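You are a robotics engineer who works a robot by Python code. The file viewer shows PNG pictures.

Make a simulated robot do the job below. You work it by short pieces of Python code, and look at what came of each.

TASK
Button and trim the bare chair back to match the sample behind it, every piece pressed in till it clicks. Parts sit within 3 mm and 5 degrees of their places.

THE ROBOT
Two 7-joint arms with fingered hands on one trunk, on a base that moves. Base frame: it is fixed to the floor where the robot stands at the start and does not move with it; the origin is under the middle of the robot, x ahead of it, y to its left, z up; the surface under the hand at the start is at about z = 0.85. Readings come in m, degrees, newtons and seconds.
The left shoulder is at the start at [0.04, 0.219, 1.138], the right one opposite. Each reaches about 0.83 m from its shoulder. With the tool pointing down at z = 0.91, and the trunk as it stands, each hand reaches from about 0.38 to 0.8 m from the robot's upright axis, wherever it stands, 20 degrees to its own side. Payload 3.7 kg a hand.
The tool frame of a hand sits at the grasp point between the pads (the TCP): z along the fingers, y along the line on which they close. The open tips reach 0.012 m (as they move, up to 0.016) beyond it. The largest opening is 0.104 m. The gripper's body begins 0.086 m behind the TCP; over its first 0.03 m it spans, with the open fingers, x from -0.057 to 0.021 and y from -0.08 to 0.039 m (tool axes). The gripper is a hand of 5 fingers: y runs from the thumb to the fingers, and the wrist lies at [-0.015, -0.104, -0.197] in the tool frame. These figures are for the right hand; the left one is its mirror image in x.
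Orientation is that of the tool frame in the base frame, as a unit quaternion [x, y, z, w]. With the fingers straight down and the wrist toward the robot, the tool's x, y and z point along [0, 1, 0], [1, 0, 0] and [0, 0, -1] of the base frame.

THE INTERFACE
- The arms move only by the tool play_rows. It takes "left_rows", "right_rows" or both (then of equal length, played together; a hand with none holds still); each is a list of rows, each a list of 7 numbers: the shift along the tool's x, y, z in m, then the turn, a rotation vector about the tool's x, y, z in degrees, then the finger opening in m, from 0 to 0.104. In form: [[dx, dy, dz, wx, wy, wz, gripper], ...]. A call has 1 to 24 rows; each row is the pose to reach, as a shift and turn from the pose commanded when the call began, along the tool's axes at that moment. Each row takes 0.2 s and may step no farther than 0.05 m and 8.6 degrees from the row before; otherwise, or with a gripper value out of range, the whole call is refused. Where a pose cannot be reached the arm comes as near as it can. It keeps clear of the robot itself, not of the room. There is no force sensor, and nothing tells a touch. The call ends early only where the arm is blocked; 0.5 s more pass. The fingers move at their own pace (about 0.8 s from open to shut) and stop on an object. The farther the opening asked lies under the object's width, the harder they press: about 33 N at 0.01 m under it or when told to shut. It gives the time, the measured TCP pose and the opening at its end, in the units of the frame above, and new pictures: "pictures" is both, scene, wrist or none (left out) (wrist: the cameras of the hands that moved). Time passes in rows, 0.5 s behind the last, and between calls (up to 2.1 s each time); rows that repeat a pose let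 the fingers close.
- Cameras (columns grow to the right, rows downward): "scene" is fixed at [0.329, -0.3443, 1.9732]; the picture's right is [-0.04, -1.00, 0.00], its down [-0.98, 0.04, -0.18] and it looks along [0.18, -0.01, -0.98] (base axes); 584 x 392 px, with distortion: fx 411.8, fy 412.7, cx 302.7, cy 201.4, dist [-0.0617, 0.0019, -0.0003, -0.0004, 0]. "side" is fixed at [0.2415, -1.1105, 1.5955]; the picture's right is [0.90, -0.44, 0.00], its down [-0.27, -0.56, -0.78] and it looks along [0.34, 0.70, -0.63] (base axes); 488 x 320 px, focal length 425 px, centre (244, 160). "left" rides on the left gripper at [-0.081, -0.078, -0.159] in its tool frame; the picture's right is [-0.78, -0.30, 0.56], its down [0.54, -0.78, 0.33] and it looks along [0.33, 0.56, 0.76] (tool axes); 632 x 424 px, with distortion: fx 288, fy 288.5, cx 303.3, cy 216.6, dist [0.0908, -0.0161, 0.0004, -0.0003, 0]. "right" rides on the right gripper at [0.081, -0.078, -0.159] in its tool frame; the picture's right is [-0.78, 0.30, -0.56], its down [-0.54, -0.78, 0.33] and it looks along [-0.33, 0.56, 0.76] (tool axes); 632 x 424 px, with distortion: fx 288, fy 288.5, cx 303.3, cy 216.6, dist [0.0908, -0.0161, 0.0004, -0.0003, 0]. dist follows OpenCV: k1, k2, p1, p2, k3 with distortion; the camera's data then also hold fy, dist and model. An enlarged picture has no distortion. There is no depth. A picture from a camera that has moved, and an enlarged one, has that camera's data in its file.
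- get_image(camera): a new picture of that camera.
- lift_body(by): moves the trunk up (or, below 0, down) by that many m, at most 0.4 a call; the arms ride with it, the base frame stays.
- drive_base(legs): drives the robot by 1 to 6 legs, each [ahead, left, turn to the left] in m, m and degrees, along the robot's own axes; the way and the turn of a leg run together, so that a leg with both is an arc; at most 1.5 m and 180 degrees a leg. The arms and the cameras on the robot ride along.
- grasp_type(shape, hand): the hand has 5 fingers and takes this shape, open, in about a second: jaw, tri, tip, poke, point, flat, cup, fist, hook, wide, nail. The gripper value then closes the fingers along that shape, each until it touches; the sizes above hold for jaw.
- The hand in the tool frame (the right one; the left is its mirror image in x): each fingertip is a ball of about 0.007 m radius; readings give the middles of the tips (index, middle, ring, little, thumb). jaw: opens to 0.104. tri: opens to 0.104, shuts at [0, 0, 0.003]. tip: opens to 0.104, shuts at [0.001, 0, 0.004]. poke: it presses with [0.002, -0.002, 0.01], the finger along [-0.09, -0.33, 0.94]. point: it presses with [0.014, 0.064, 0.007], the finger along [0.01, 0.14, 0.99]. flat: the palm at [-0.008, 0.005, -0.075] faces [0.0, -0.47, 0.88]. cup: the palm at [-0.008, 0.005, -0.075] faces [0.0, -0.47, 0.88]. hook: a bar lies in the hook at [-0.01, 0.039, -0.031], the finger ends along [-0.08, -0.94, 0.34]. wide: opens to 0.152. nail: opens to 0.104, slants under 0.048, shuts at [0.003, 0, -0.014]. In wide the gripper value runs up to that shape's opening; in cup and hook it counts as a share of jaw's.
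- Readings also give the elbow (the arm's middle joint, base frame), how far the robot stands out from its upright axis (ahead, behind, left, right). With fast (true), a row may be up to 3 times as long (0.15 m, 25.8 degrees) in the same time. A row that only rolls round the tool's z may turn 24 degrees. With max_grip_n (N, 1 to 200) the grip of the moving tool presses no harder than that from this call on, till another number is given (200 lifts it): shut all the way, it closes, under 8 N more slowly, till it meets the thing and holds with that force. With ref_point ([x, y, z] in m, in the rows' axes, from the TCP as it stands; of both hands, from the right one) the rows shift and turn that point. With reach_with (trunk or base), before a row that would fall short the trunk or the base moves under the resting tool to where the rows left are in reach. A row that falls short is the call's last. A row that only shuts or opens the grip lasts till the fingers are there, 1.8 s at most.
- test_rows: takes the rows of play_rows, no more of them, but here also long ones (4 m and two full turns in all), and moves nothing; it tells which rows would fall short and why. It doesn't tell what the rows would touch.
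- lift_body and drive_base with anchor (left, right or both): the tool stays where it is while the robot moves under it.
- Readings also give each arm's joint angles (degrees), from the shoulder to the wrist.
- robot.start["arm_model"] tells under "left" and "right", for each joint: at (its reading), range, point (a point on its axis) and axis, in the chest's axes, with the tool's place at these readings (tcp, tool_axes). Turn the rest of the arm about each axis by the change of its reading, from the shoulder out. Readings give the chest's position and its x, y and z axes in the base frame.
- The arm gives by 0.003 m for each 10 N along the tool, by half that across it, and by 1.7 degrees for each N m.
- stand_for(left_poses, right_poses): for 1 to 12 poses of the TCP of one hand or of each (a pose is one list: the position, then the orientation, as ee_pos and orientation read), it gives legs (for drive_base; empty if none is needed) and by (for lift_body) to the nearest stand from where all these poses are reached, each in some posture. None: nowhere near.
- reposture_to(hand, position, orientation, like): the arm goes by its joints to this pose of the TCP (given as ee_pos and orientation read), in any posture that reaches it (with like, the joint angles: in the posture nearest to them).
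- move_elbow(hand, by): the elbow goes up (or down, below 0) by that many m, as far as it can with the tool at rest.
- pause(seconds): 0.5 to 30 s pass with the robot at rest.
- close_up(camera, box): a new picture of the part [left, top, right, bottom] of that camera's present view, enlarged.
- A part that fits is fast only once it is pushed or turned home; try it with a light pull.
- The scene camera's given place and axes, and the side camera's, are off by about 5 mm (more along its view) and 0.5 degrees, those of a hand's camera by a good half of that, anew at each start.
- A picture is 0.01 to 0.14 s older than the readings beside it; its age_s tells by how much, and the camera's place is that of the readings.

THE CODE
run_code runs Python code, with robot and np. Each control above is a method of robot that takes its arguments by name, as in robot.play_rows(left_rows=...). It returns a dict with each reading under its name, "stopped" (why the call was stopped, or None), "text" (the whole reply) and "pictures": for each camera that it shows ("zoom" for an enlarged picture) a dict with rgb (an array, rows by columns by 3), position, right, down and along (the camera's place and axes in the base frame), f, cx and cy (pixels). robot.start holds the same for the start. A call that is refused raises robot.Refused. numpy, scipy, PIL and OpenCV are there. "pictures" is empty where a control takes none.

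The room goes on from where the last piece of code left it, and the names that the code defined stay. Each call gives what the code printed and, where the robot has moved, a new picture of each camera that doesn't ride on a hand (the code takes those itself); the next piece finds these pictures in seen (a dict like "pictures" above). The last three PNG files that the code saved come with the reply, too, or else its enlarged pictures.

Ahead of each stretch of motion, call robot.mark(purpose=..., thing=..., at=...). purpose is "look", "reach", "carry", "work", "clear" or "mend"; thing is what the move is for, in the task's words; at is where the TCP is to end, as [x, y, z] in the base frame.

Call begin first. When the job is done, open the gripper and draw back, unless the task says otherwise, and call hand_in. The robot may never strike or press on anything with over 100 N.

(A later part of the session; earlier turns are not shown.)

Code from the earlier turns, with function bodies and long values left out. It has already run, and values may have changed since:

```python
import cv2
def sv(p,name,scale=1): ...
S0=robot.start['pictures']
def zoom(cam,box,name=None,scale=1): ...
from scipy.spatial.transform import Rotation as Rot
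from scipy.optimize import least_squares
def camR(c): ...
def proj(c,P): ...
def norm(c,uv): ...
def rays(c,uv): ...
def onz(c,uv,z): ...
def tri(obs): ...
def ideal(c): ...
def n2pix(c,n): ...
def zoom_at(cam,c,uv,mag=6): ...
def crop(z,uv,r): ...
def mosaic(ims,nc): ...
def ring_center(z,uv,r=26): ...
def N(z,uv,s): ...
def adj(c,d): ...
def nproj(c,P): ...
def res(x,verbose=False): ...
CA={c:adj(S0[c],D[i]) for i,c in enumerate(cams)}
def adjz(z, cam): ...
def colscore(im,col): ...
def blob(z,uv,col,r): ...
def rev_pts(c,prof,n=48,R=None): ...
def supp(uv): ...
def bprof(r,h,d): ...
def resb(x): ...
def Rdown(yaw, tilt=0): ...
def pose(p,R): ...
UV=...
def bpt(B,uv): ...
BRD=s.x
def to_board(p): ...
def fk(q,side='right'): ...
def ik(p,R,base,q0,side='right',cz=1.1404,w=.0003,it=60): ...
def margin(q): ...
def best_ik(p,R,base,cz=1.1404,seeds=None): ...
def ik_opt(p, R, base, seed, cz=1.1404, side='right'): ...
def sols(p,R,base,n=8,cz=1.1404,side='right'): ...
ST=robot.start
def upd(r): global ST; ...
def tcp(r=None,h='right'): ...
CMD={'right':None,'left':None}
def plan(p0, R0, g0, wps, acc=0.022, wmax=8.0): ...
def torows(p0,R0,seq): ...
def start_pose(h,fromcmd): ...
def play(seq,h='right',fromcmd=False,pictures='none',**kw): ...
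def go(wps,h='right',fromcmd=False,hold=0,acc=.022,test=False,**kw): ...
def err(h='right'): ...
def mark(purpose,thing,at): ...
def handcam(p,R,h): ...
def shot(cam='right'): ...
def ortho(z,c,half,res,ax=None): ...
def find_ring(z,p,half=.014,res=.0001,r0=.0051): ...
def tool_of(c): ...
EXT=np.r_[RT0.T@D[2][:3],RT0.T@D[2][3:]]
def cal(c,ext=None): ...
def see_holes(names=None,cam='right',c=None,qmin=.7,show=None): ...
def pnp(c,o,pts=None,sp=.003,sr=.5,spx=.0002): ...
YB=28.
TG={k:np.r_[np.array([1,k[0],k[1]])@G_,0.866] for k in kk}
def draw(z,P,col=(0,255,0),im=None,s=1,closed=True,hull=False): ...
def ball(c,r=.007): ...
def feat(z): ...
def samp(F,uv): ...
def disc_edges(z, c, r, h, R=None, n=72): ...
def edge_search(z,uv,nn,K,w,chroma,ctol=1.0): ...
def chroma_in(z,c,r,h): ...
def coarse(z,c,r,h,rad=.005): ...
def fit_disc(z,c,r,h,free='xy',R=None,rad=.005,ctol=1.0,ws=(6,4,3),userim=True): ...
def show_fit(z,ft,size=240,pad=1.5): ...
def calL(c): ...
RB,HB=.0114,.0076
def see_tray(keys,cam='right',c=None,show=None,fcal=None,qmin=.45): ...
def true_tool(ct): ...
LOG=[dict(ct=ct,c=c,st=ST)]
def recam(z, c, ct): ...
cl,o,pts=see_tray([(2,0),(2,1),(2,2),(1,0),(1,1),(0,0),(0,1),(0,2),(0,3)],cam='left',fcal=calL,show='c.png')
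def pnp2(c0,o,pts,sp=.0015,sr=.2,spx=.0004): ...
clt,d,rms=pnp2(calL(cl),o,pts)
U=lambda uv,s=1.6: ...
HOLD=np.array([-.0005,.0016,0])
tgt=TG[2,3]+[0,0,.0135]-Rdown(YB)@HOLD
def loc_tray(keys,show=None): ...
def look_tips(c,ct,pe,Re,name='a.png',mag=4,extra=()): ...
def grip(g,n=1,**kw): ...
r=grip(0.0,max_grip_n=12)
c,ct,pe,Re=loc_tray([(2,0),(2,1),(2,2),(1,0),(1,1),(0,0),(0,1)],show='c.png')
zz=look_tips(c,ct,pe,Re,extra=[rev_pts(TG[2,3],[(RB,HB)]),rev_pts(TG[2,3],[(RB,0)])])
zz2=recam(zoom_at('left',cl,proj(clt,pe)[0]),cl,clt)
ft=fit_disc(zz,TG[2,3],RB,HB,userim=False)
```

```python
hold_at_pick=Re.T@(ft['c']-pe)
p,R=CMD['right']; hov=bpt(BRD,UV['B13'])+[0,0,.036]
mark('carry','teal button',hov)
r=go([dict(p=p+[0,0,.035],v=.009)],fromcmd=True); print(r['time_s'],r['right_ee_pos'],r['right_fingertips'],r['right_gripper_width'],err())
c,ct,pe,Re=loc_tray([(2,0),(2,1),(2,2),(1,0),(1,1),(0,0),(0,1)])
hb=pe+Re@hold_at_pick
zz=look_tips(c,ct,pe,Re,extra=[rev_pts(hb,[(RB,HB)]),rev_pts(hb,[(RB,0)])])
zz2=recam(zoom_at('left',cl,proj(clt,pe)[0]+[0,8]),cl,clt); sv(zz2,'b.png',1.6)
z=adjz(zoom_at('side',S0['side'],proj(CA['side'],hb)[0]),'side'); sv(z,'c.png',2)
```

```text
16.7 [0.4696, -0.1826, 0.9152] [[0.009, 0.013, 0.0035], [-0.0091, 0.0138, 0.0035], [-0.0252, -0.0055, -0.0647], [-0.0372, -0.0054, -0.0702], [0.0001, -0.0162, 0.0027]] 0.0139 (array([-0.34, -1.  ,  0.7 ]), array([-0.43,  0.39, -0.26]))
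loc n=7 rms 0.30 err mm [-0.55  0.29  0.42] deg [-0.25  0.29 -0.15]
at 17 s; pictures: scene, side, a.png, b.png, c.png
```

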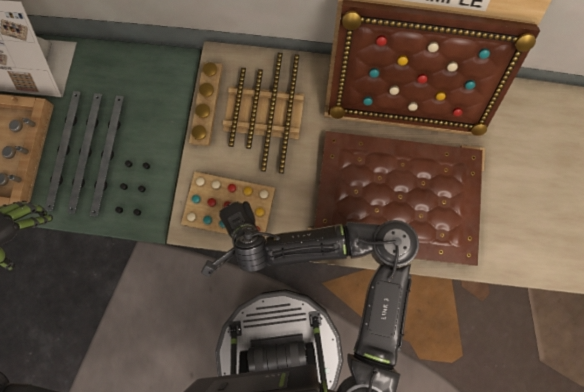

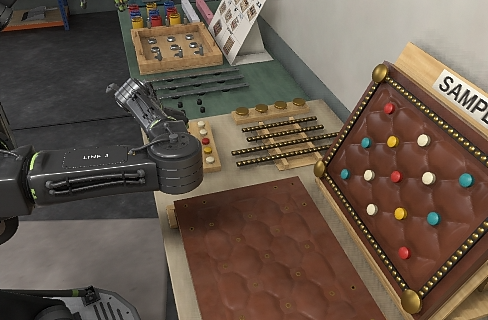

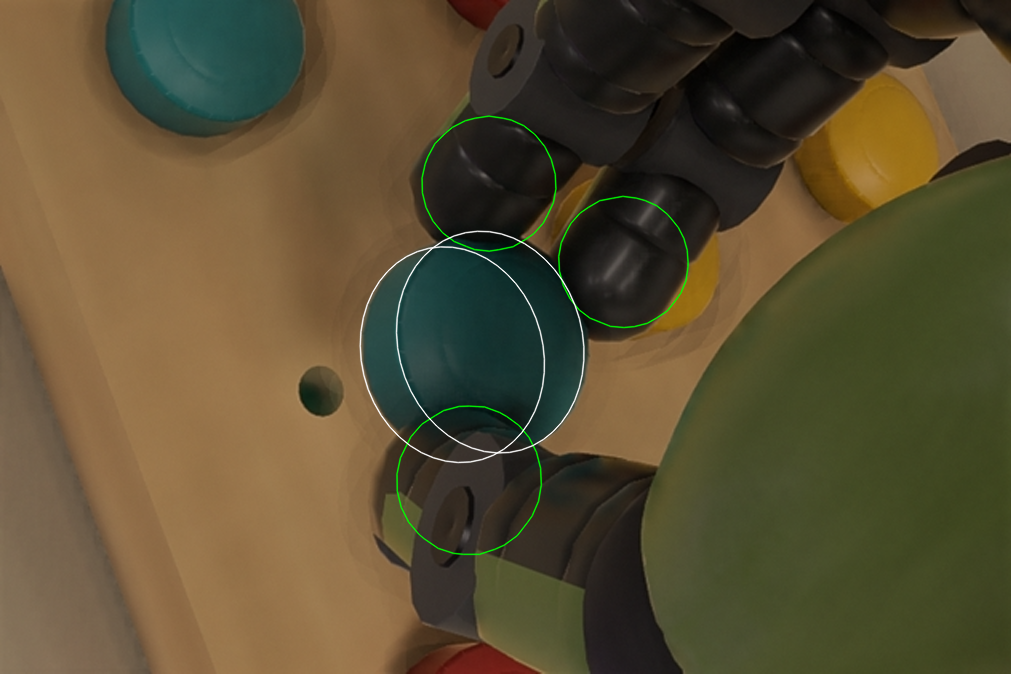

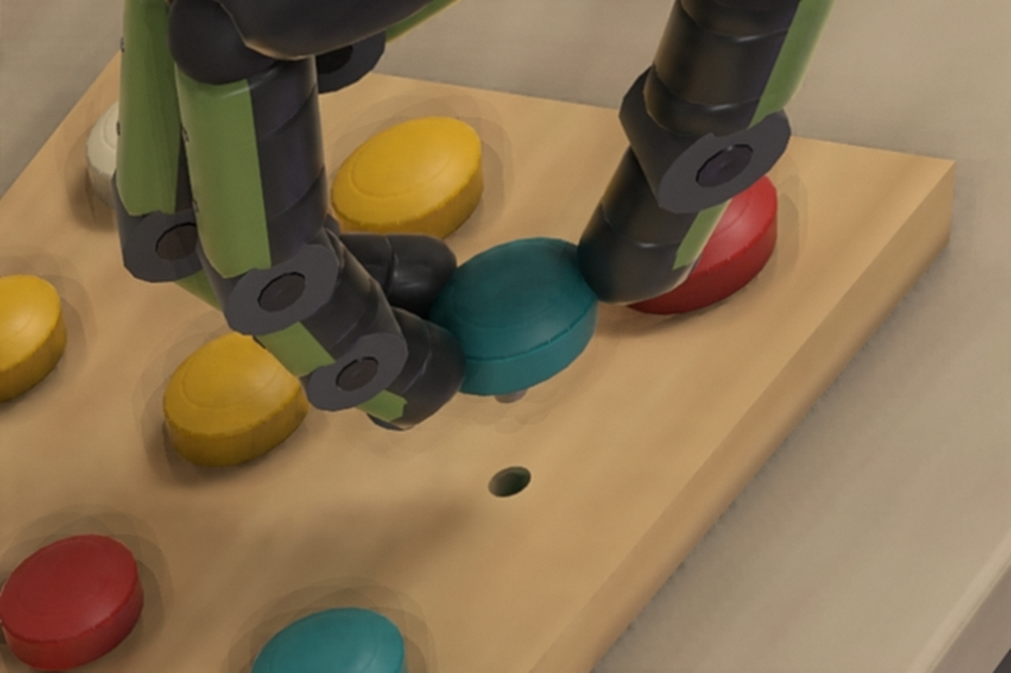

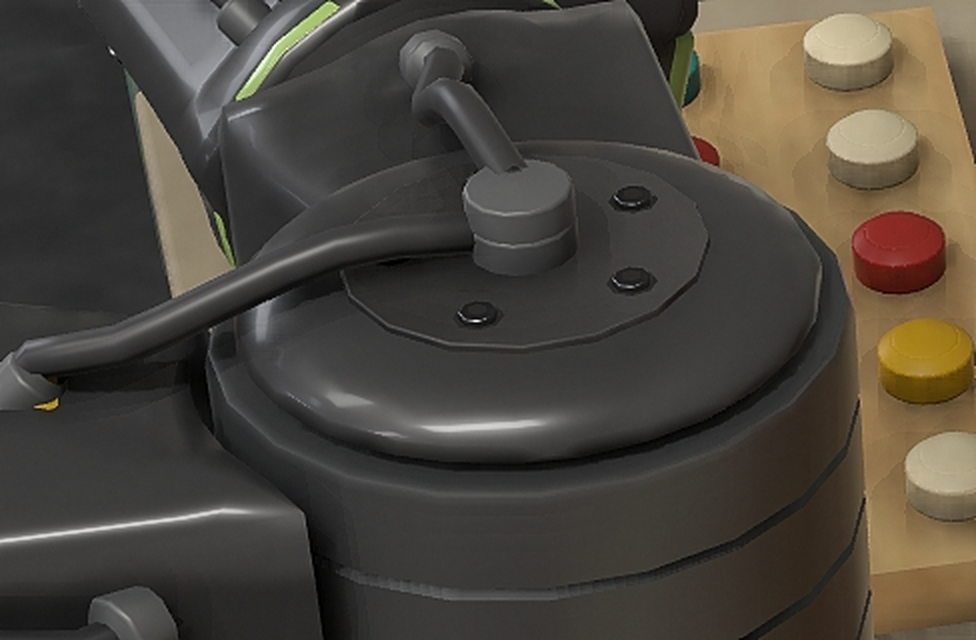

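```python
def fit_multi(zs,c,r,h,R=None,free='xyzt',ws=(10,6,4,3),ctol=1.0,userim=False,prior=None):
    c=np.array(c,float); R=np.eye(3) if R is None else R; c0=c.copy(); R0=R.copy()
    for w in ws:
        dat=[]
        for z in zs:
            ch=chroma_in(z,c,r,h); L,K,uv,nn=disc_edges(z,c,r,h,R,n=120); E,ok=edge_search(z,uv,nn,K,w,ch,ctol)
            if not userim: ok&=K<2
            dat.append((z,L[ok],E[ok],nn[ok],K[ok]))
        def unpack(x):
            R2=Rot.from_rotvec([x[3]*100,x[4]*100,0]).as_matrix()@R; return c+x[:3]+(R-R2)@[0,0,h/2],R2
        def f(x):
            c2,R2=unpack(x); out=[((proj(z,c2+L@R2.T)-E)*nn).sum(1) for z,L,E,nn,K in dat]
            mid=c2+R2@[0,0,h/2]-(c0+R0@[0,0,h/2]); tl=Rot.from_matrix(R2@R0.T).as_rotvec()[:2]
            out.append(np.r_[mid[2]/(1e-2 if 'z' in free else 1e-6),tl/(1 if 't' in free else 1e-5)])
            return np.concatenate(out)
        def loss(q):
            a=np.vstack([np.log1p(q),1/(1+q),-1/(1+q)**2]); a[0,-3:]=q[-3:]; a[1,-3:]=1; a[2,-3:]=0; return a
        s=least_squares(f,np.zeros(5),loss=loss,f_scale=.8,x_scale=1e-4); c,R=unpack(s.x)
    out=[]; i=0
    for z,L,E,nn,K in dat:
        e=s.fun[i:i+len(L)]; i+=len(L); inl=np.abs(e)<1.5; out.append(dict(c=c,r=r,h=h,R=R,E=E,inl=inl,K=K,q=inl.sum()/120,rms=np.sqrt(np.mean(e[inl]**2))))
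    return out
def tilt(R): return np.degrees(R[:2,2]).round(2)
zr=recam(zoom_at('right',c,proj(ct,hb)[0]),c,ct)
cl,o,pts=see_tray([(2,0),(2,1),(2,2),(1,0),(1,1),(1,2),(0,0),(0,1),(0,2),(0,3),(1,4)],cam='left',fcal=calL)
clt,d,rms=pnp2(calL(cl),o,pts); print(d[:3]*1000,np.degrees(d[3:]),rms)
zl=recam(zoom_at('left',cl,proj(clt,hb)[0]),cl,clt)
ims=[]
for zs,free in [([zr,zl],'xyzt'),([zr,zl],'xyz'),([zr],'xy'),([zr],'xyt'),([zl],'xy')]:
    fs=fit_multi(zs,hb,RB,HB,free=free); f0=fs[0]; print(len(zs),free,((f0['c']-hb)*1000).round(2),tilt(f0['R']),[(round(f['q'],2),round(f['rms'],2)) for f in fs],(Re.T@(f0['c']-pe)*1000).round(2))
    if free=='xyzt': ims+=[show_fit(z,f,480,1.7) for z,f in zip(zs,fs)]; F0=f0
sv(mosaic(ims,2),'a.png')
im=cv2.resize(zl['rgb'].astype(np.uint8),None,fx=3,fy=3,interpolation=cv2.INTER_CUBIC)
for L_ in (.012,.014): im=draw(zl,rev_pts(F0['c'],[(.00225,-L_)],R=F0['R']),im=im,s=3)
im=draw(zl,rev_pts(TG[2,3],[(.003,0)]),im=im,s=3)
uv=(proj(zl,F0['c'])[0]*3).astype(int); sv(im[uv[1]-200:uv[1]+400,uv[0]-400:uv[0]+400],'b.png')
```

```text
[-0.23543515 -1.84173804  0.5831021 ] [0.11807034 0.11914976 0.11720623] 0.40299949055830014
2 xyzt [ 0.54 -0.15 -0.13] [-0.75 -0.01] [(np.float64(0.68), np.float64(0.55)), (np.float64(0.76), np.float64(0.66))] [ 0.32  0.15 14.7 ]
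2 xyz [ 0.47 -0.13 -0.09] [-0.  0.] [(np.float64(0.7), np.float64(0.64)), (np.float64(0.76), np.float64(0.69))] [ 0.38  0.09 14.66]
1 xy [ 0.4  -0.11 -0.  ] [-0.  0.] [(np.float64(0.72), np.float64(0.67))] [ 0.43  0.04 14.57]
1 xyt [ 0.4  -0.14  0.  ] [0.08 0.68] [(np.float64(0.7), np.float64(0.65))] [ 0.4   0.03 14.57]
1 xy [ 0.64 -0.05 -0.  ] [-0.  0.] [(np.float64(0.78), np.float64(0.68))] [ 0.37  0.28 14.57]
at 17 s; pictures: a.png, b.png
```

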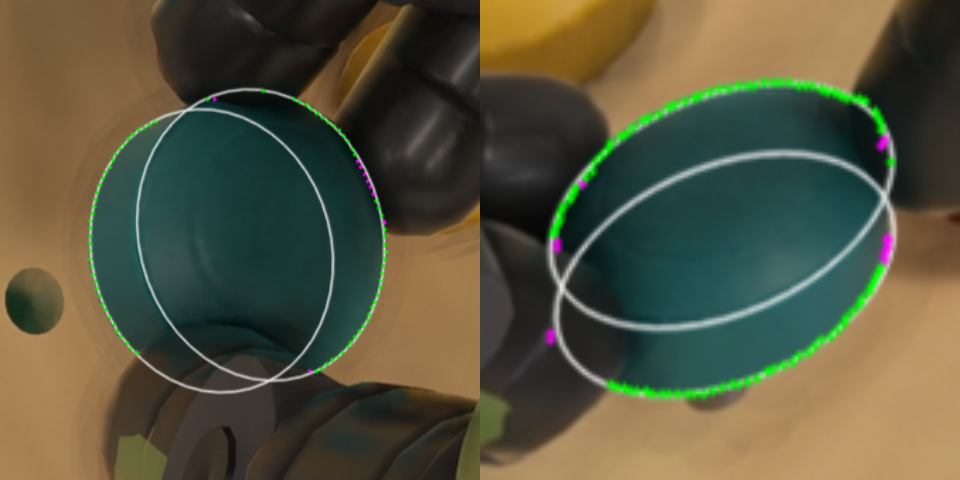

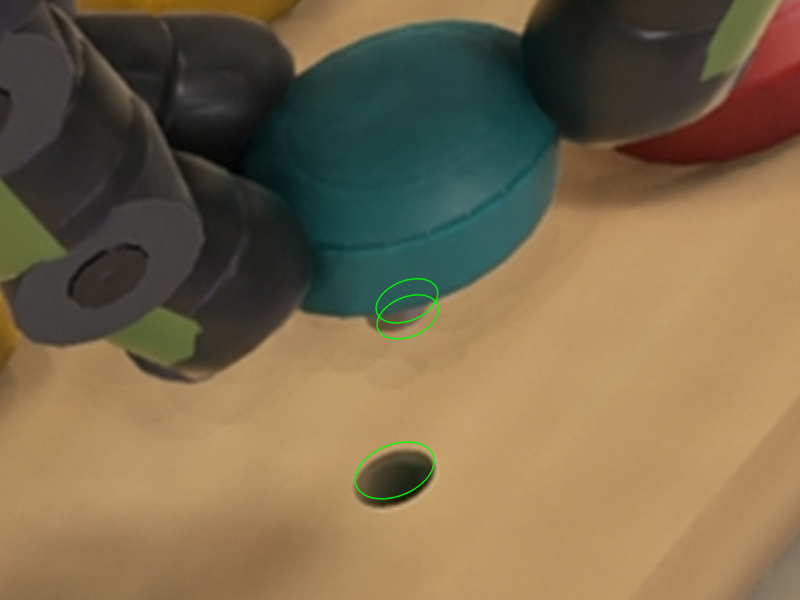

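```python
for k in [(2,2),(2,1)]:
    z=recam(zoom_at('left',cl,proj(clt,TG[k])[0]),cl,clt); z2_=recam(zoom_at('right',c,proj(ct,TG[k])[0]),c,ct)
    for zs in ([z],[z2_],[z,z2_]):
        f0=fit_multi(zs,TG[k],.01145,.0072,free='xyt' if len(zs)==1 else 'xyzt',userim=True,ws=(5,3,3))[0]; print(k,len(zs),((f0['c']-TG[k])*1000).round(2),tilt(f0['R']),round(f0['rms'],2))
for zs in ([zl],[zr],[zl,zr]):
    fs=fit_multi(zs,F0['c'],.01145,.0072,free='xyt' if len(zs)==1 else 'xyzt',userim=True,ws=(5,3,3)); f0=fs[0]; print('held',len(zs),((f0['c']-hb)*1000).round(2),tilt(f0['R']),round(f0['rms'],2))
def enh(im,gain=2.2): return np.clip(255*(im.astype(float)*gain/255)**.9,0,255).astype(np.uint8)
a=cv2.resize(enh(crop(zr,proj(zr,f0['c']+[0,0,.003])[0],140)),(640,640),interpolation=cv2.INTER_CUBIC)
b=cv2.resize(enh(crop(zl,proj(zl,f0['c'])[0],75),1.6),(640,640),interpolation=cv2.INTER_CUBIC)
sv(mosaic([a,b],2),'a.png')
sv(mosaic([show_fit(z,f,640,1.4) for z,f in zip([zl,zr],fs)][::-1],2),'b.png')
```

```text
(2, 2) 1 [ 0.15 -0.12  0.  ] [-0.72  0.83] 0.32
(2, 2) 1 [0.16 0.03 0.  ] [-0.45  0.03] 0.35
(2, 2) 2 [ 0.12 -0.01  0.08] [-0.46  0.39] 0.4
(2, 1) 1 [ 0.11 -0.03  0.  ] [-0.5  0.6] 0.34
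(2, 1) 1 [0.16 0.04 0.  ] [-0.66 -0.37] 0.33
(2, 1) 2 [ 0.17  0.02 -0.02] [-0.73 -0.05] 0.35
held 1 [ 0.92 -0.39 -0.12] [-3.44 -0.5 ] 0.57
held 1 [ 0.73 -0.17 -0.12] [-2.11 -0.41] 0.58
held 2 [ 0.54 -0.11  0.19] [-2.07 -0.44] 0.64
at 17 s; pictures: a.png, b.png
```

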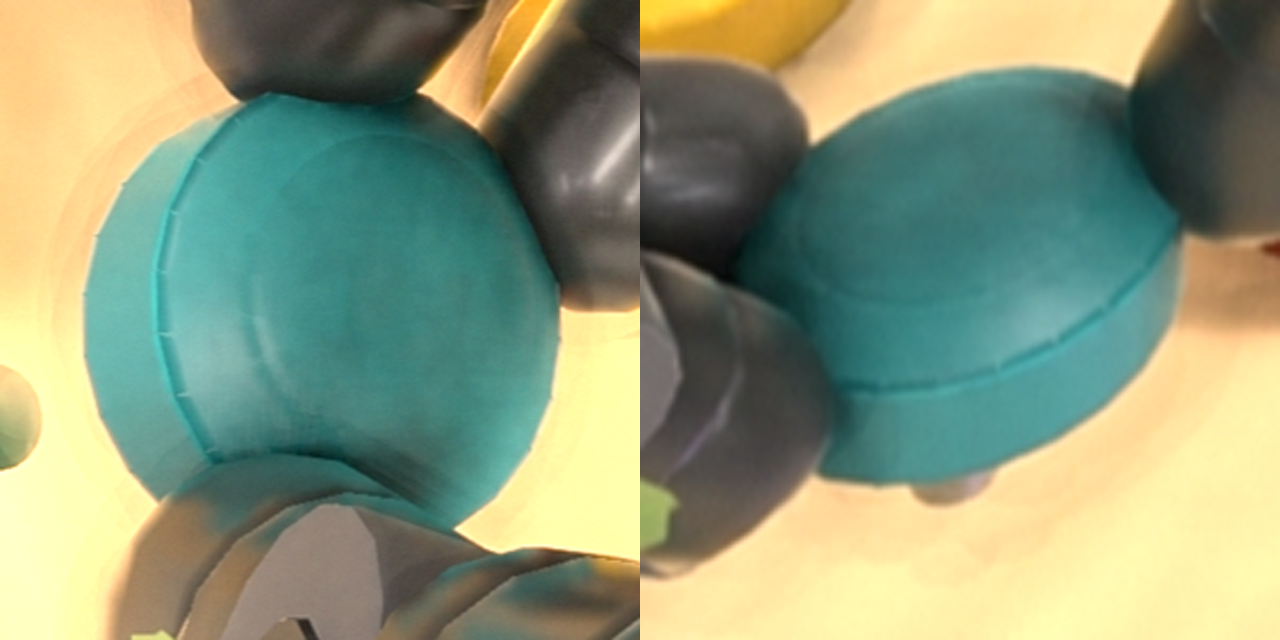

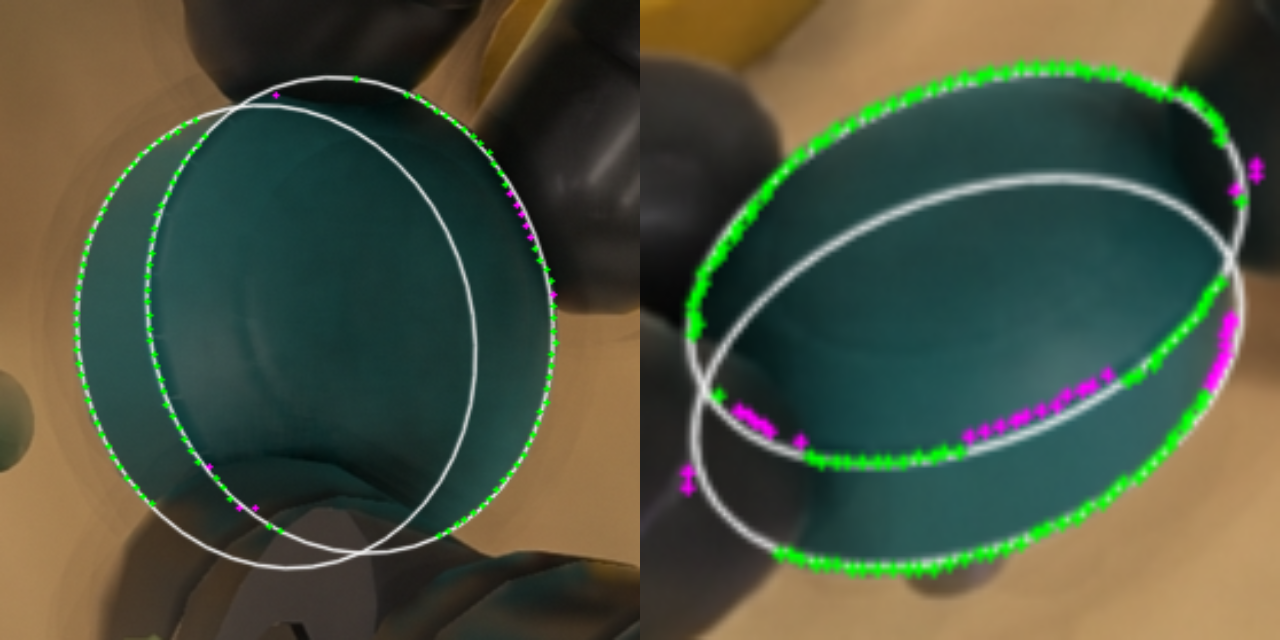

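```python
PIN=.013
ax=np.array([np.sin(np.radians(-2.6)),np.sin(np.radians(-.4)),1.]); ax/=np.linalg.norm(ax)
base_c=hb+[.00075,-.0002,0]
HELD=dict(c=Re.T@(base_c-pe),ax=Re.T@ax)
def align(a,b):
    v=np.cross(a,b); s=np.linalg.norm(v)
    return np.eye(3) if s<1e-9 else Rot.from_rotvec(v/s*np.arctan2(s,a@b)).as_matrix()
def hand_for(pt,R):  # hand pose that puts the held part's base centre at pt, upright
    R2=align(R@HELD['ax'],np.array([0,0,1.]))@R; return pt-R2@HELD['c'],R2
hole=bpt(BRD,UV['B13']); ph,Rh=hand_for(hole+[0,0,PIN+.006],Rdown(YB))
p,R=CMD['right']
wps=[dict(p=p+[0.005,-.01,.05],b=.04),dict(p=ph+[-.003,.006,.045],R=Rh,b=.04),dict(p=ph,v=.025)]
print(go(wps,fromcmd=True,test=True)['text'])
mark('carry','teal button',ph)
r=go(wps,fromcmd=True); print(r['time_s'],r['right_ee_pos'],r['right_fingertips'],r['right_joint angles'],err())
c,o=see_holes(show='b.png'); sv(c,'a.png',1.6); print(list(o))
```

```text
every row is in reach
right fingertips at the last pose, as now bent (base frame): [[0.61, -0.739, 0.92], [0.618, -0.755, 0.92], [0.612, -0.777, 0.989], [0.619, -0.787, 0.994], [0.587, -0.761, 0.922]]
20.9 [0.6021, -0.7525, 0.9243] [[0.009, 0.013, 0.0035], [-0.0088, 0.0126, 0.0041], [-0.0246, -0.0038, -0.0647], [-0.0372, -0.0054, -0.0702], [-0.0004, -0.016, 0.0033]] [83.8, 67.4, -81.3, 49.3, 110.5, -65.9, -46.0] (array([-2.46, -1.99,  1.91]), array([-0.25,  0.06, -0.16]))
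['RF', 'B12', 'B21', 'B22', 'B32', 'B33']
at 21 s; pictures: scene, side, b.png, a.png
```

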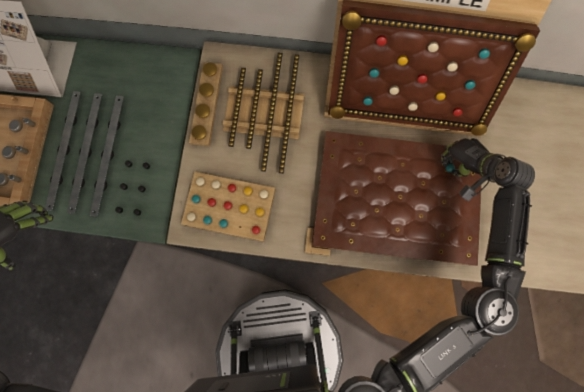

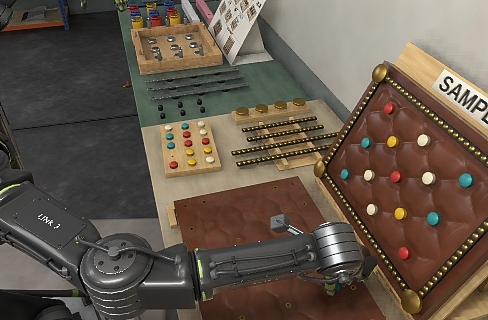

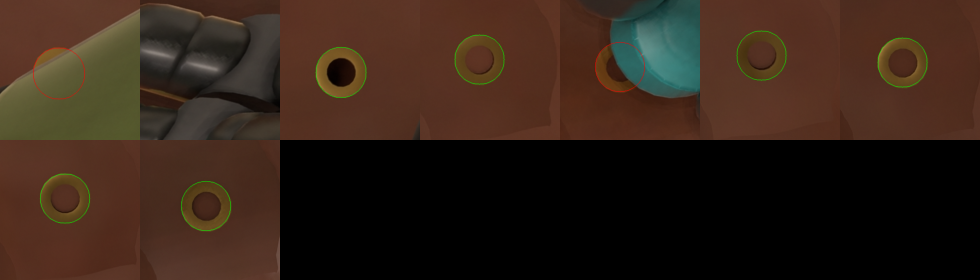

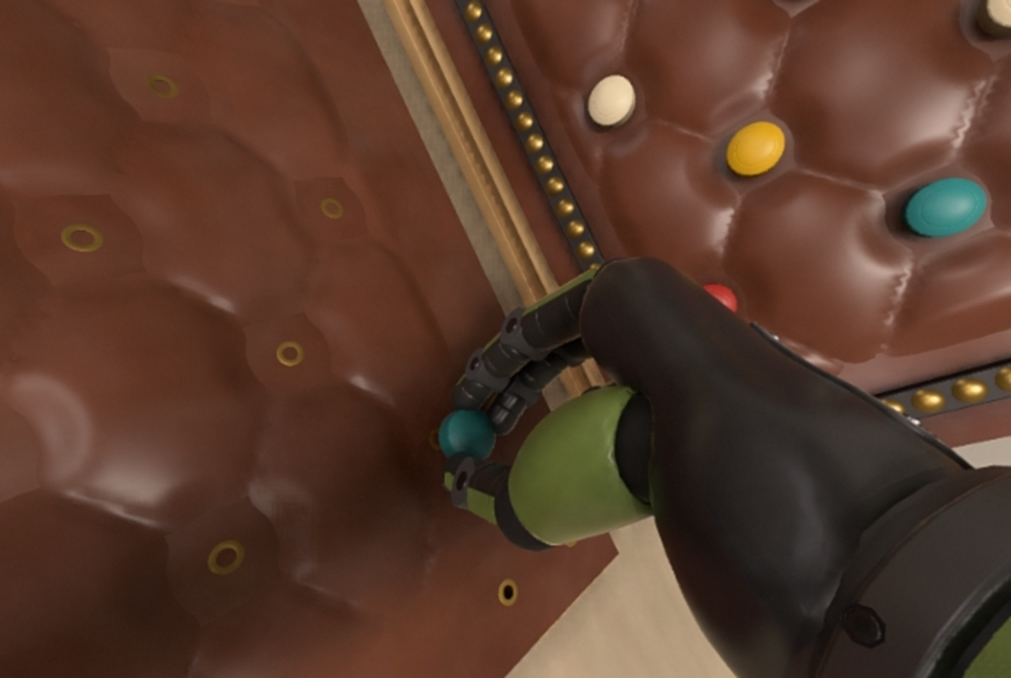

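```python
def loc_board(c,o,extra=None):
    pts={k:bpt(BRD,UV[k]) for k in o}; o=dict(o)
    if extra: o.update(extra[0]); pts.update(extra[1])
    ct,d,rms=pnp2(cal(c),o,pts,spx=.0003); pe,Re=true_tool(ct); LOG.append(dict(ct=ct,c=c,st=ST,cmd=CMD['right']))
    print('loc n=%d rms %.2f'%(len(o),rms),'camcorr',(d[:3]*1000).round(1),*(('err mm',((pe-CMD['right'][0])*1000).round(2),'deg',Rot.from_matrix(Re@CMD['right'][1].T).as_rotvec(degrees=True).round(2)) if CMD['right'] is not None else ()))
    return ct,pe,Re
ct,pe,Re=loc_board(c,o)
hb=pe+Re@HELD['c']; Rb=align(np.array([0,0,1.]),Re@HELD['ax'])
zr=recam(zoom_at('right',c,proj(ct,hb)[0]),c,ct)
pr,q,im=find_ring(zr,hole); print('ring',(pr-hole)*1000,q)
zs_=adjz(zoom_at('side',S0['side'],proj(CA['side'],hb)[0]),'side')
for free in ('xy','xyt'):
    f0=fit_multi([zr],hb,.01145,.0072,R=Rb,free=free,userim=True,ws=(6,3,3))[0]; tip=f0['c']-f0['R'][:,2]*PIN
    print(free,((f0['c']-hb)*1000).round(2),tilt(f0['R']),round(f0['rms'],2),round(f0['q'],2),'tip-hole',((tip-hole)*1000).round(2))
sv(show_fit(zr,f0,640,2),'a.png')
im=cv2.resize(zs_['rgb'].astype(np.uint8),None,fx=4,fy=4,interpolation=cv2.INTER_CUBIC)
im=draw(zs_,rev_pts(f0['c'],[(.0022,-PIN)],R=f0['R']),im=im,s=4); im=draw(zs_,rev_pts(hole,[(.0051,0)]),im=im,s=4); im=draw(zs_,rev_pts(f0['c'],[(RB,0)],R=f0['R']),im=im,s=4)
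uv=(proj(zs_,f0['c'])[0]*4).astype(int); sv(im[uv[1]-300:uv[1]+350,uv[0]-400:uv[0]+400],'b.png')
```

```text
loc n=6 rms 0.28 camcorr [0.8 1.2 2.7] err mm [-1.82 -1.95  3.37] deg [-0.26 -0.04 -0.21]
ring [-0.00823446  0.02014174  0.        ] 0.5416666666666666
xy [0.2  0.07 0.  ] [-0.04  0.26] 0.66 0.78 tip-hole [-1.61 -2.    9.37]
xyt [0.09 0.02 0.  ] [0.82 0.89] 0.56 0.77 tip-hole [-1.91 -2.2   9.37]
at 21 s; pictures: a.png, b.png
```

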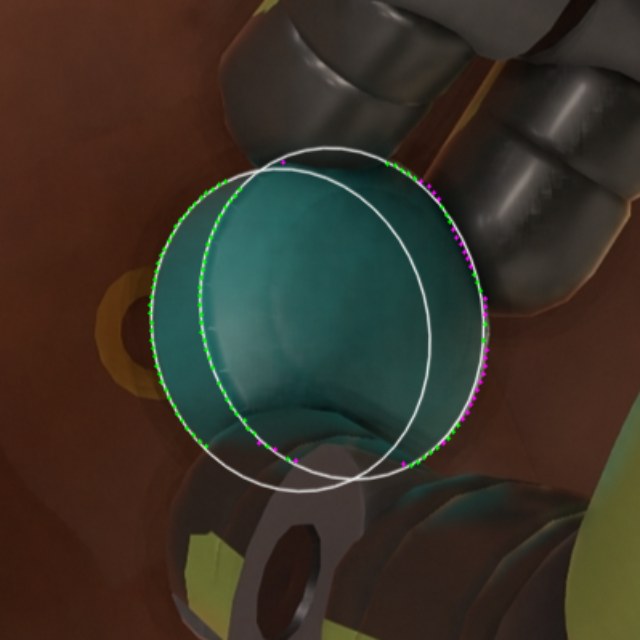

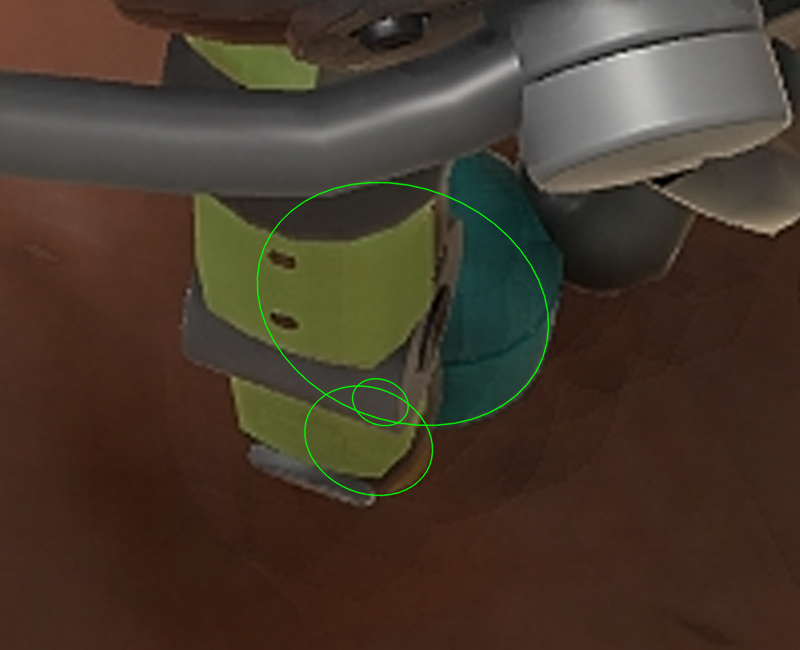

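```python
HELD=dict(c=Re.T@(f0['c']-pe),ax=Re.T@(f0['R'][:,2]+Rb[:,2])/2)
def held_now(pe,Re):
    hb=pe+Re@HELD['c']; return hb,align(np.array([0,0,1.]),Re@HELD['ax'])
def shift(d,v=.01,g=None,hold=0,pre=None,**kw):
    p,R=CMD['right']; w=dict(p=p+np.array(d),v=v)
    if g is not None: w['g']=g
    wps=([dict(p=p+np.array(pre),v=v,b=.002)] if pre is not None else [])+[w]
    return go(wps,fromcmd=True,hold=hold,**kw)
hb,Rb=held_now(pe,Re); tip=hb-Rb[:,2]*PIN
r=shift(hole+[0,0,.002]-tip,v=.005); print(r['time_s'])
vis=list(o)
def check_held(hole,names,r_=.01145,h_=.0072,show='a.png'):
    global c,o,ct,pe,Re,zr,f0
    c,o=see_holes(names=names); ct,pe,Re=loc_board(c,o); hb,Rb=held_now(pe,Re)
    zr=recam(zoom_at('right',c,proj(ct,hb)[0]),c,ct)
    for free in ('xyt','xy'):
        f0=fit_multi([zr],hb,r_,h_,R=Rb,free=free,userim=True,ws=(8,4,3))[0]; tip=f0['c']-f0['R'][:,2]*PIN
        print(free,'moved in hand',((f0['c']-hb)*1000).round(2),'tilt',tilt(f0['R']),round(f0['rms'],2),round(f0['q'],2),'tip-hole',((tip-hole)*1000).round(2),'base-hole',((f0['c']-hole)*1000).round(2))
    if show: sv(show_fit(zr,f0,560,2.2),show)
    return tip
tip=check_held(hole,vis)
```

```text
21.6
loc n=6 rms 0.22 camcorr [0.8 1.  2.7] err mm [-0.8  -2.29  4.63] deg [-0.2   0.04 -0.2 ]
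xyt moved in hand [-0.02  0.01  0.  ] tilt [0.96 0.72] 0.58 0.74 tip-hole [ 0.85 -0.35  3.27] base-hole [ 1.07 -0.19 16.26]
xy moved in hand [0.04 0.03 0.  ] tilt [0.48 0.51] 0.6 0.77 tip-hole [ 1.02 -0.29  3.26] base-hole [ 1.13 -0.17 16.26]
at 22 s; pictures: scene, side, a.png
```

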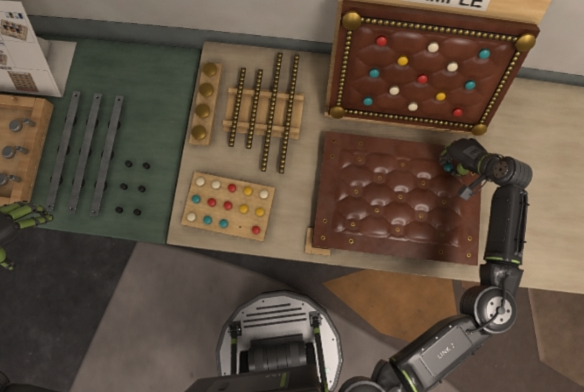

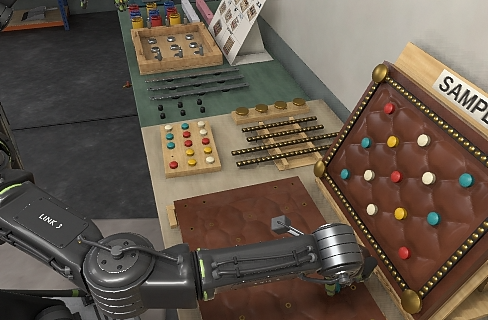

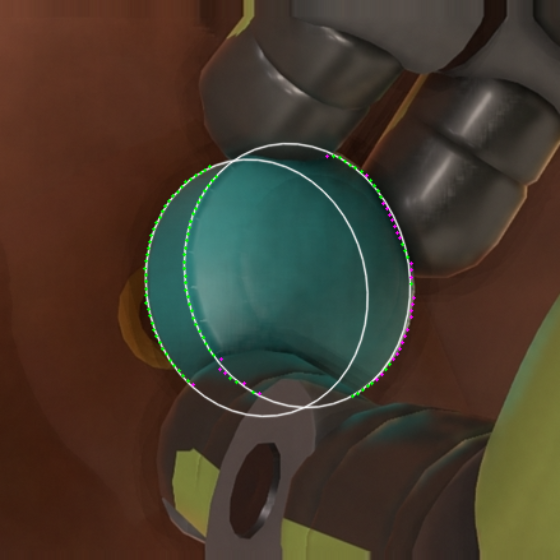

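```python
mark('work','teal button',hole+[0,0,.0146])
r=shift([-.0008,.0003,-.0105],v=.003,pre=[-.0008,.0003,-.002]); print(r['time_s'],r['right_fingertips'])
tip=check_held(hole,vis)
```

```text
22.8 [[0.0096, 0.0142, 0.0046], [-0.0088, 0.0135, 0.0033], [-0.0246, -0.0038, -0.0647], [-0.0372, -0.0054, -0.0702], [-0.0004, -0.016, 0.0033]]
loc n=6 rms 0.15 camcorr [1.7 1.1 2.5] err mm [-1.17 -1.92  5.3 ] deg [-0.26  0.   -0.16]
xyt moved in hand [-0.08  0.06  0.  ] tilt [0.97 0.52] 0.54 0.76 tip-hole [-0.37  0.4  -6.57] base-hole [-0.15  0.52  6.43]
xy moved in hand [0.01 0.05 0.  ] tilt [0.43 0.58] 0.55 0.74 tip-hole [-0.16  0.38 -6.57] base-hole [-0.06  0.51  6.43]
at 23 s; pictures: scene, side, a.png
```

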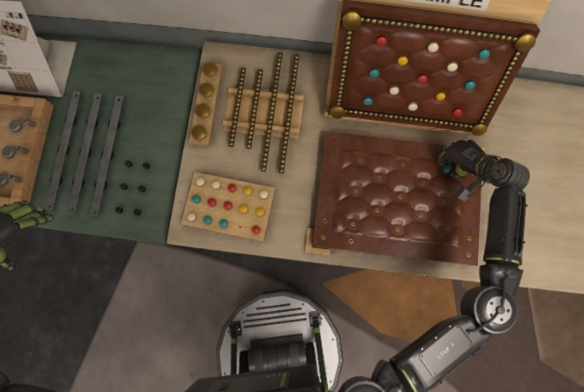

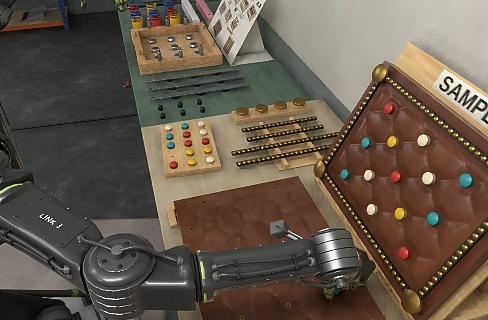

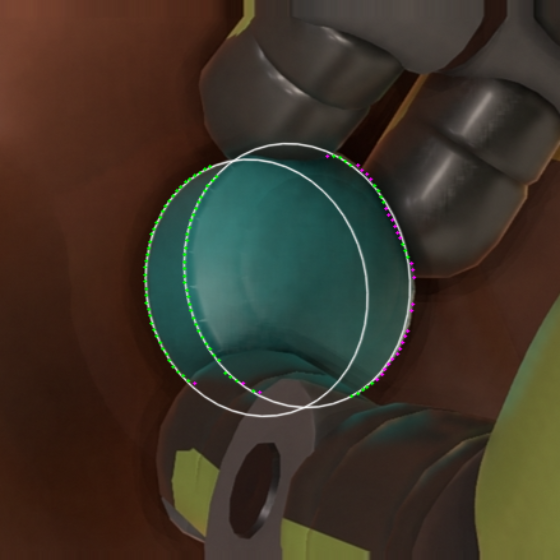

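```python
r=shift([0,-.0002,-.0115],v=.003); print(r['time_s'],r['right_ee_pos'],r['right_fingertips'])
tip=check_held(hole,vis)
zs_=adjz(zoom_at('side',S0['side'],proj(CA['side'],hole)[0]),'side')
def side_view(hole,name='b.png',r_=RB,h_=HB):
    zs_=adjz(zoom_at('side',S0['side'],proj(CA['side'],hole)[0]),'side')
    im=cv2.resize(zs_['rgb'].astype(np.uint8),None,fx=4,fy=4,interpolation=cv2.INTER_CUBIC)
    im=draw(zs_,rev_pts(hole,[(r_,0),(r_,h_)]),im=im,s=4,hull=True)
    uv=(proj(zs_,hole)[0]*4).astype(int); sv(im[max(0,uv[1]-300):uv[1]+250,max(0,uv[0]-350):uv[0]+350],name); return zs_
side_view(hole)
```

```text
24.0 [0.6043, -0.75, 0.903] [[0.008, 0.013, 0.0041], [-0.0087, 0.0115, 0.0021], [-0.0246, -0.0038, -0.0647], [-0.0372, -0.0054, -0.0702], [-0.0005, -0.0168, 0.0022]]
loc n=6 rms 0.09 camcorr [-0.2  1.5  1.7] err mm [-1.13 -1.68 11.87] deg [ 0.03 -0.39 -0.55]
xyt moved in hand [-0.25 -0.55  0.  ] tilt [1.18 0.03] 0.62 0.76 tip-hole [ -0.45   0.02 -11.5 ] base-hole [-0.18  0.03  1.5 ]
xy moved in hand [-0.12 -0.6   0.  ] tilt [0.05 0.28] 0.72 0.62 tip-hole [ -0.06  -0.09 -11.5 ] base-hole [-0.05 -0.03  1.5 ]
at 24 s; pictures: scene, side, a.png, b.png
```

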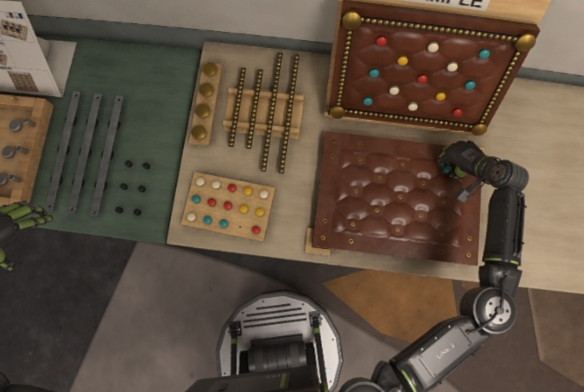

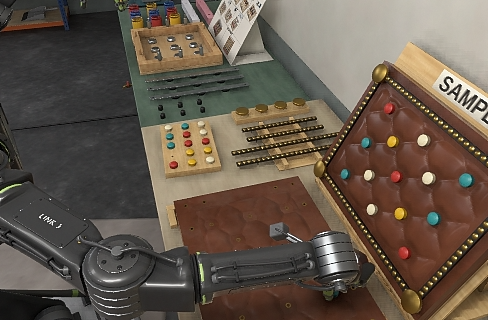

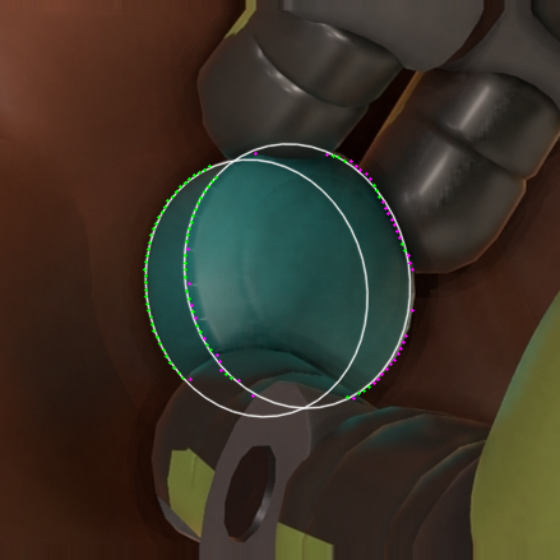

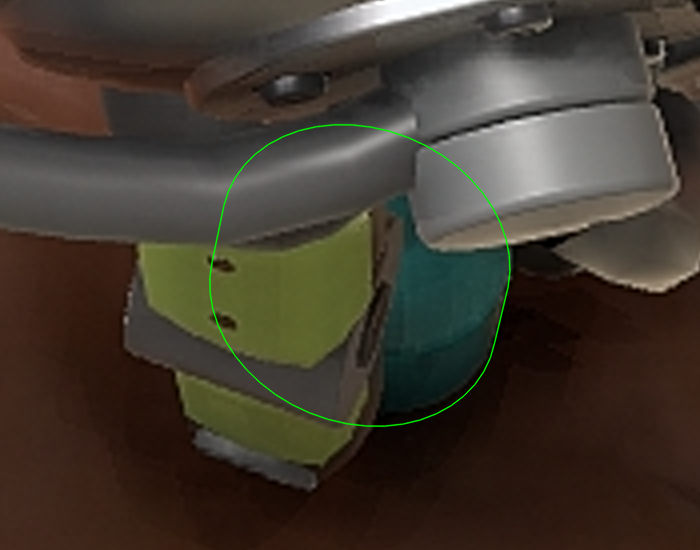

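```python
r=shift([0,0,-.0045],v=.002,max_grip_n=25); print(r['time_s'],r['right_ee_pos'],r['right_fingertips'])
tip=check_held(hole,vis)
zs_=side_view(hole)
```

```text
24.7 [0.6046, -0.7491, 0.9024] [[0.0082, 0.0117, 0.0039], [-0.01, 0.0119, 0.0033], [-0.0246, -0.0038, -0.0647], [-0.0372, -0.0054, -0.0702], [-0.0013, -0.0163, 0.0024]]
loc n=6 rms 0.12 camcorr [1.1 1.8 2.3] err mm [-1.41 -0.88 16.  ] deg [ 0.01 -0.69 -0.63]
xyt moved in hand [ 0.21 -1.12  0.01] tilt [1.57 4.98] 0.77 0.28 tip-hole [ -0.27  -0.88 -11.81] base-hole [0.08 0.25 1.14]
xy moved in hand [ 0.42 -1.39  0.  ] tilt [-0.26  0.31] 0.77 0.65 tip-hole [  0.35  -0.09 -11.88] base-hole [ 0.29 -0.02  1.12]
at 25 s; pictures: scene, side, a.png, b.png
```

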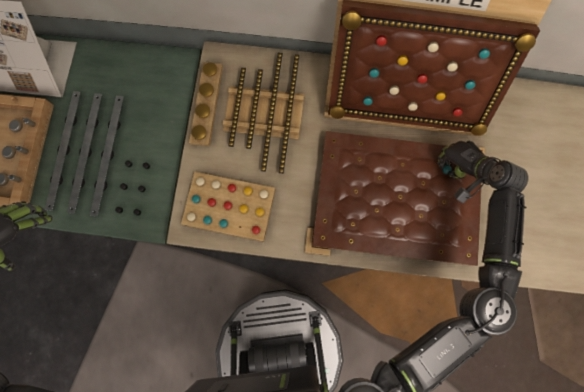

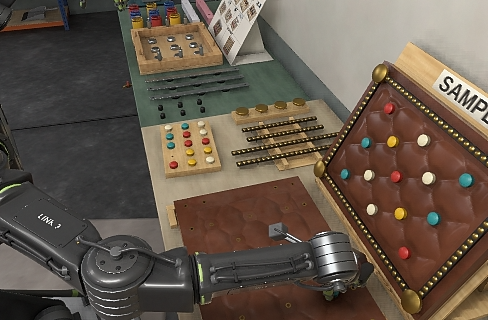

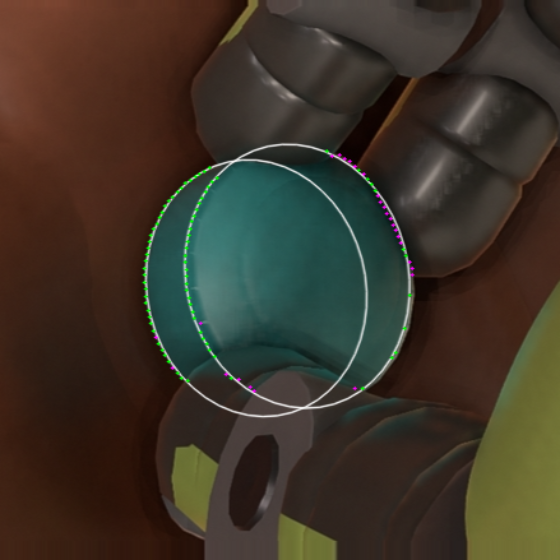

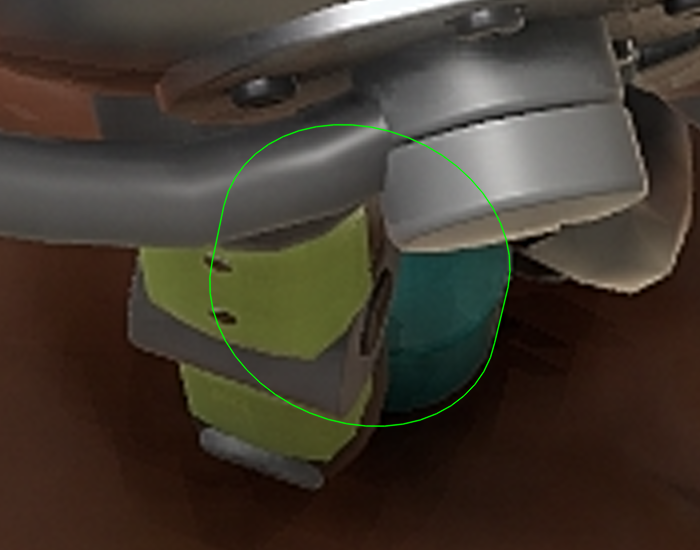

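```python
r=shift([0,0,.0107+.007],v=.004,max_grip_n=3); print(r['time_s'],r['right_ee_pos'],r['right_fingertips'],r['right_gripper_width'])
c,o=see_holes(names=vis); ct,pe,Re=loc_board(c,o)
zr=recam(zoom_at('right',c,proj(ct,hole+[0,0,.008])[0],5),c,ct); im=cv2.resize(enh(zr['rgb'],1.5),None,fx=1.5,fy=1.5,interpolation=cv2.INTER_CUBIC)
im=draw(zr,rev_pts(hole,[(RB,0),(RB,HB)]),im=im,s=1.5,hull=True); sv(im,'a.png')
zs_=side_view(hole)
```

```text
26.2 [0.6027, -0.7498, 0.909] [[0.0089, 0.0104, 0.0029], [-0.0088, 0.0136, 0.0043], [-0.0255, -0.0059, -0.0619], [-0.0362, -0.0069, -0.0682], [0.0015, -0.0126, 0.0023]] 0.0142
loc n=6 rms 0.16 camcorr [1.9 1.9 0.8] err mm [-1.8  -1.74  3.18] deg [-0.06  0.1  -0.35]
at 26 s; pictures: scene, side, a.png, b.png
```

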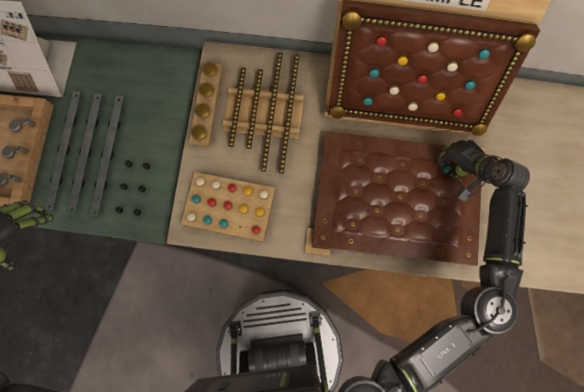

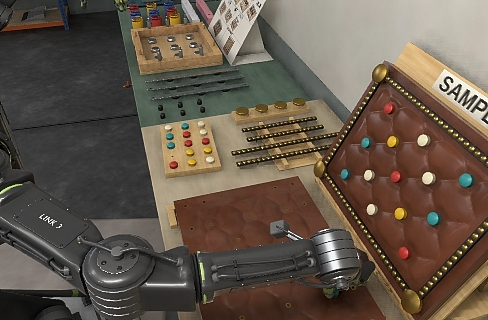

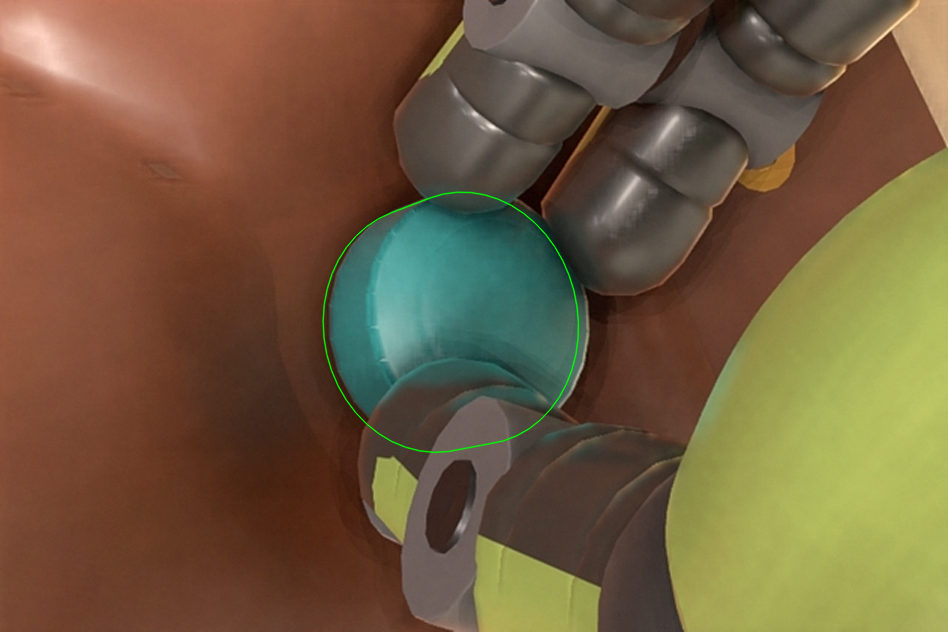

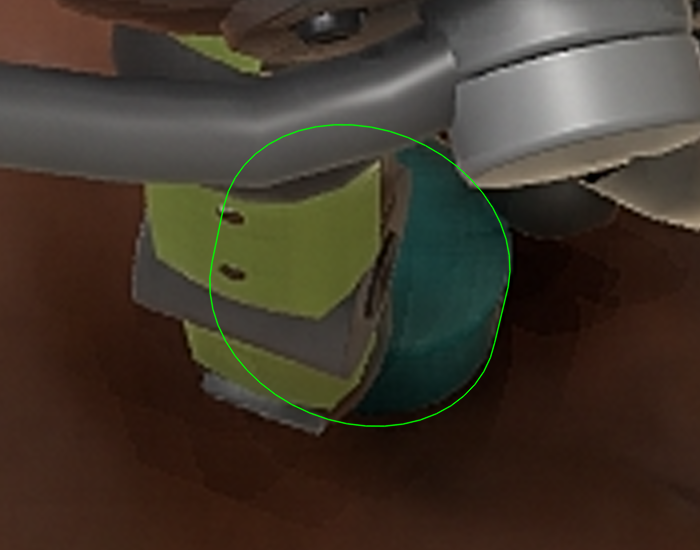

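```python
def fit_seated(hole,z,r_=.01145,h_=.0072,z0=.001):
    # part centred on its hole: find its height
    c0=hole+[0,0,z0]; f=fit_multi([z],c0,r_,h_,free='xy',userim=True,ws=(10,5,3))[0]
    d=f['c']-z['position']; t=((hole-z['position'])[:2]@d[:2])/(d[:2]@d[:2]); p=z['position']+d*t
    return p-hole,f
dz,f=fit_seated(hole,zr); print('before',(dz*1000).round(2),f['q'])
p,R=CMD['right']; e_=pe-p
top=hole+[0,0,.0115+.0125]-Re@np.array([0,.002,0])-e_
r=go([dict(p=top+[0,0,.003],g=0,v=.004),dict(p=top+[0,0,-.015],v=.004)],fromcmd=True,max_grip_n=12); print(r['time_s'],r['right_ee_pos'],r['right_fingertips'],r['right_gripper_width'])
c,o=see_holes(names=vis); ct,pe,Re=loc_board(c,o); print(pe-hole)
zr=recam(zoom_at('right',c,proj(ct,hole+[0,0,.008])[0],5),c,ct); im=cv2.resize(enh(zr['rgb'],1.5),None,fx=1.5,fy=1.5,interpolation=cv2.INTER_CUBIC)
im=draw(zr,rev_pts(hole,[(RB,0),(RB,HB)]),im=im,s=1.5,hull=True); sv(im,'a.png')
zs_=side_view(hole)
```

```text
before [-0.01 -0.02  1.28] 0.675
28.1 [0.6062, -0.7489, 0.9124] [[0.0058, 0.0022, 0.0025], [-0.0099, 0.0025, 0.0012], [-0.0251, -0.0043, -0.065], [-0.0371, -0.006, -0.0697], [0.0002, -0.006, 0.0008]] 0.0043
loc n=6 rms 0.28 camcorr [0.8 1.  1.5] err mm [ 1.71  0.98 19.95] deg [ 0.25 -0.99 -0.49]
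[0.00174521 0.00178859 0.02586581]
at 28 s; pictures: scene, side, a.png, b.png
```

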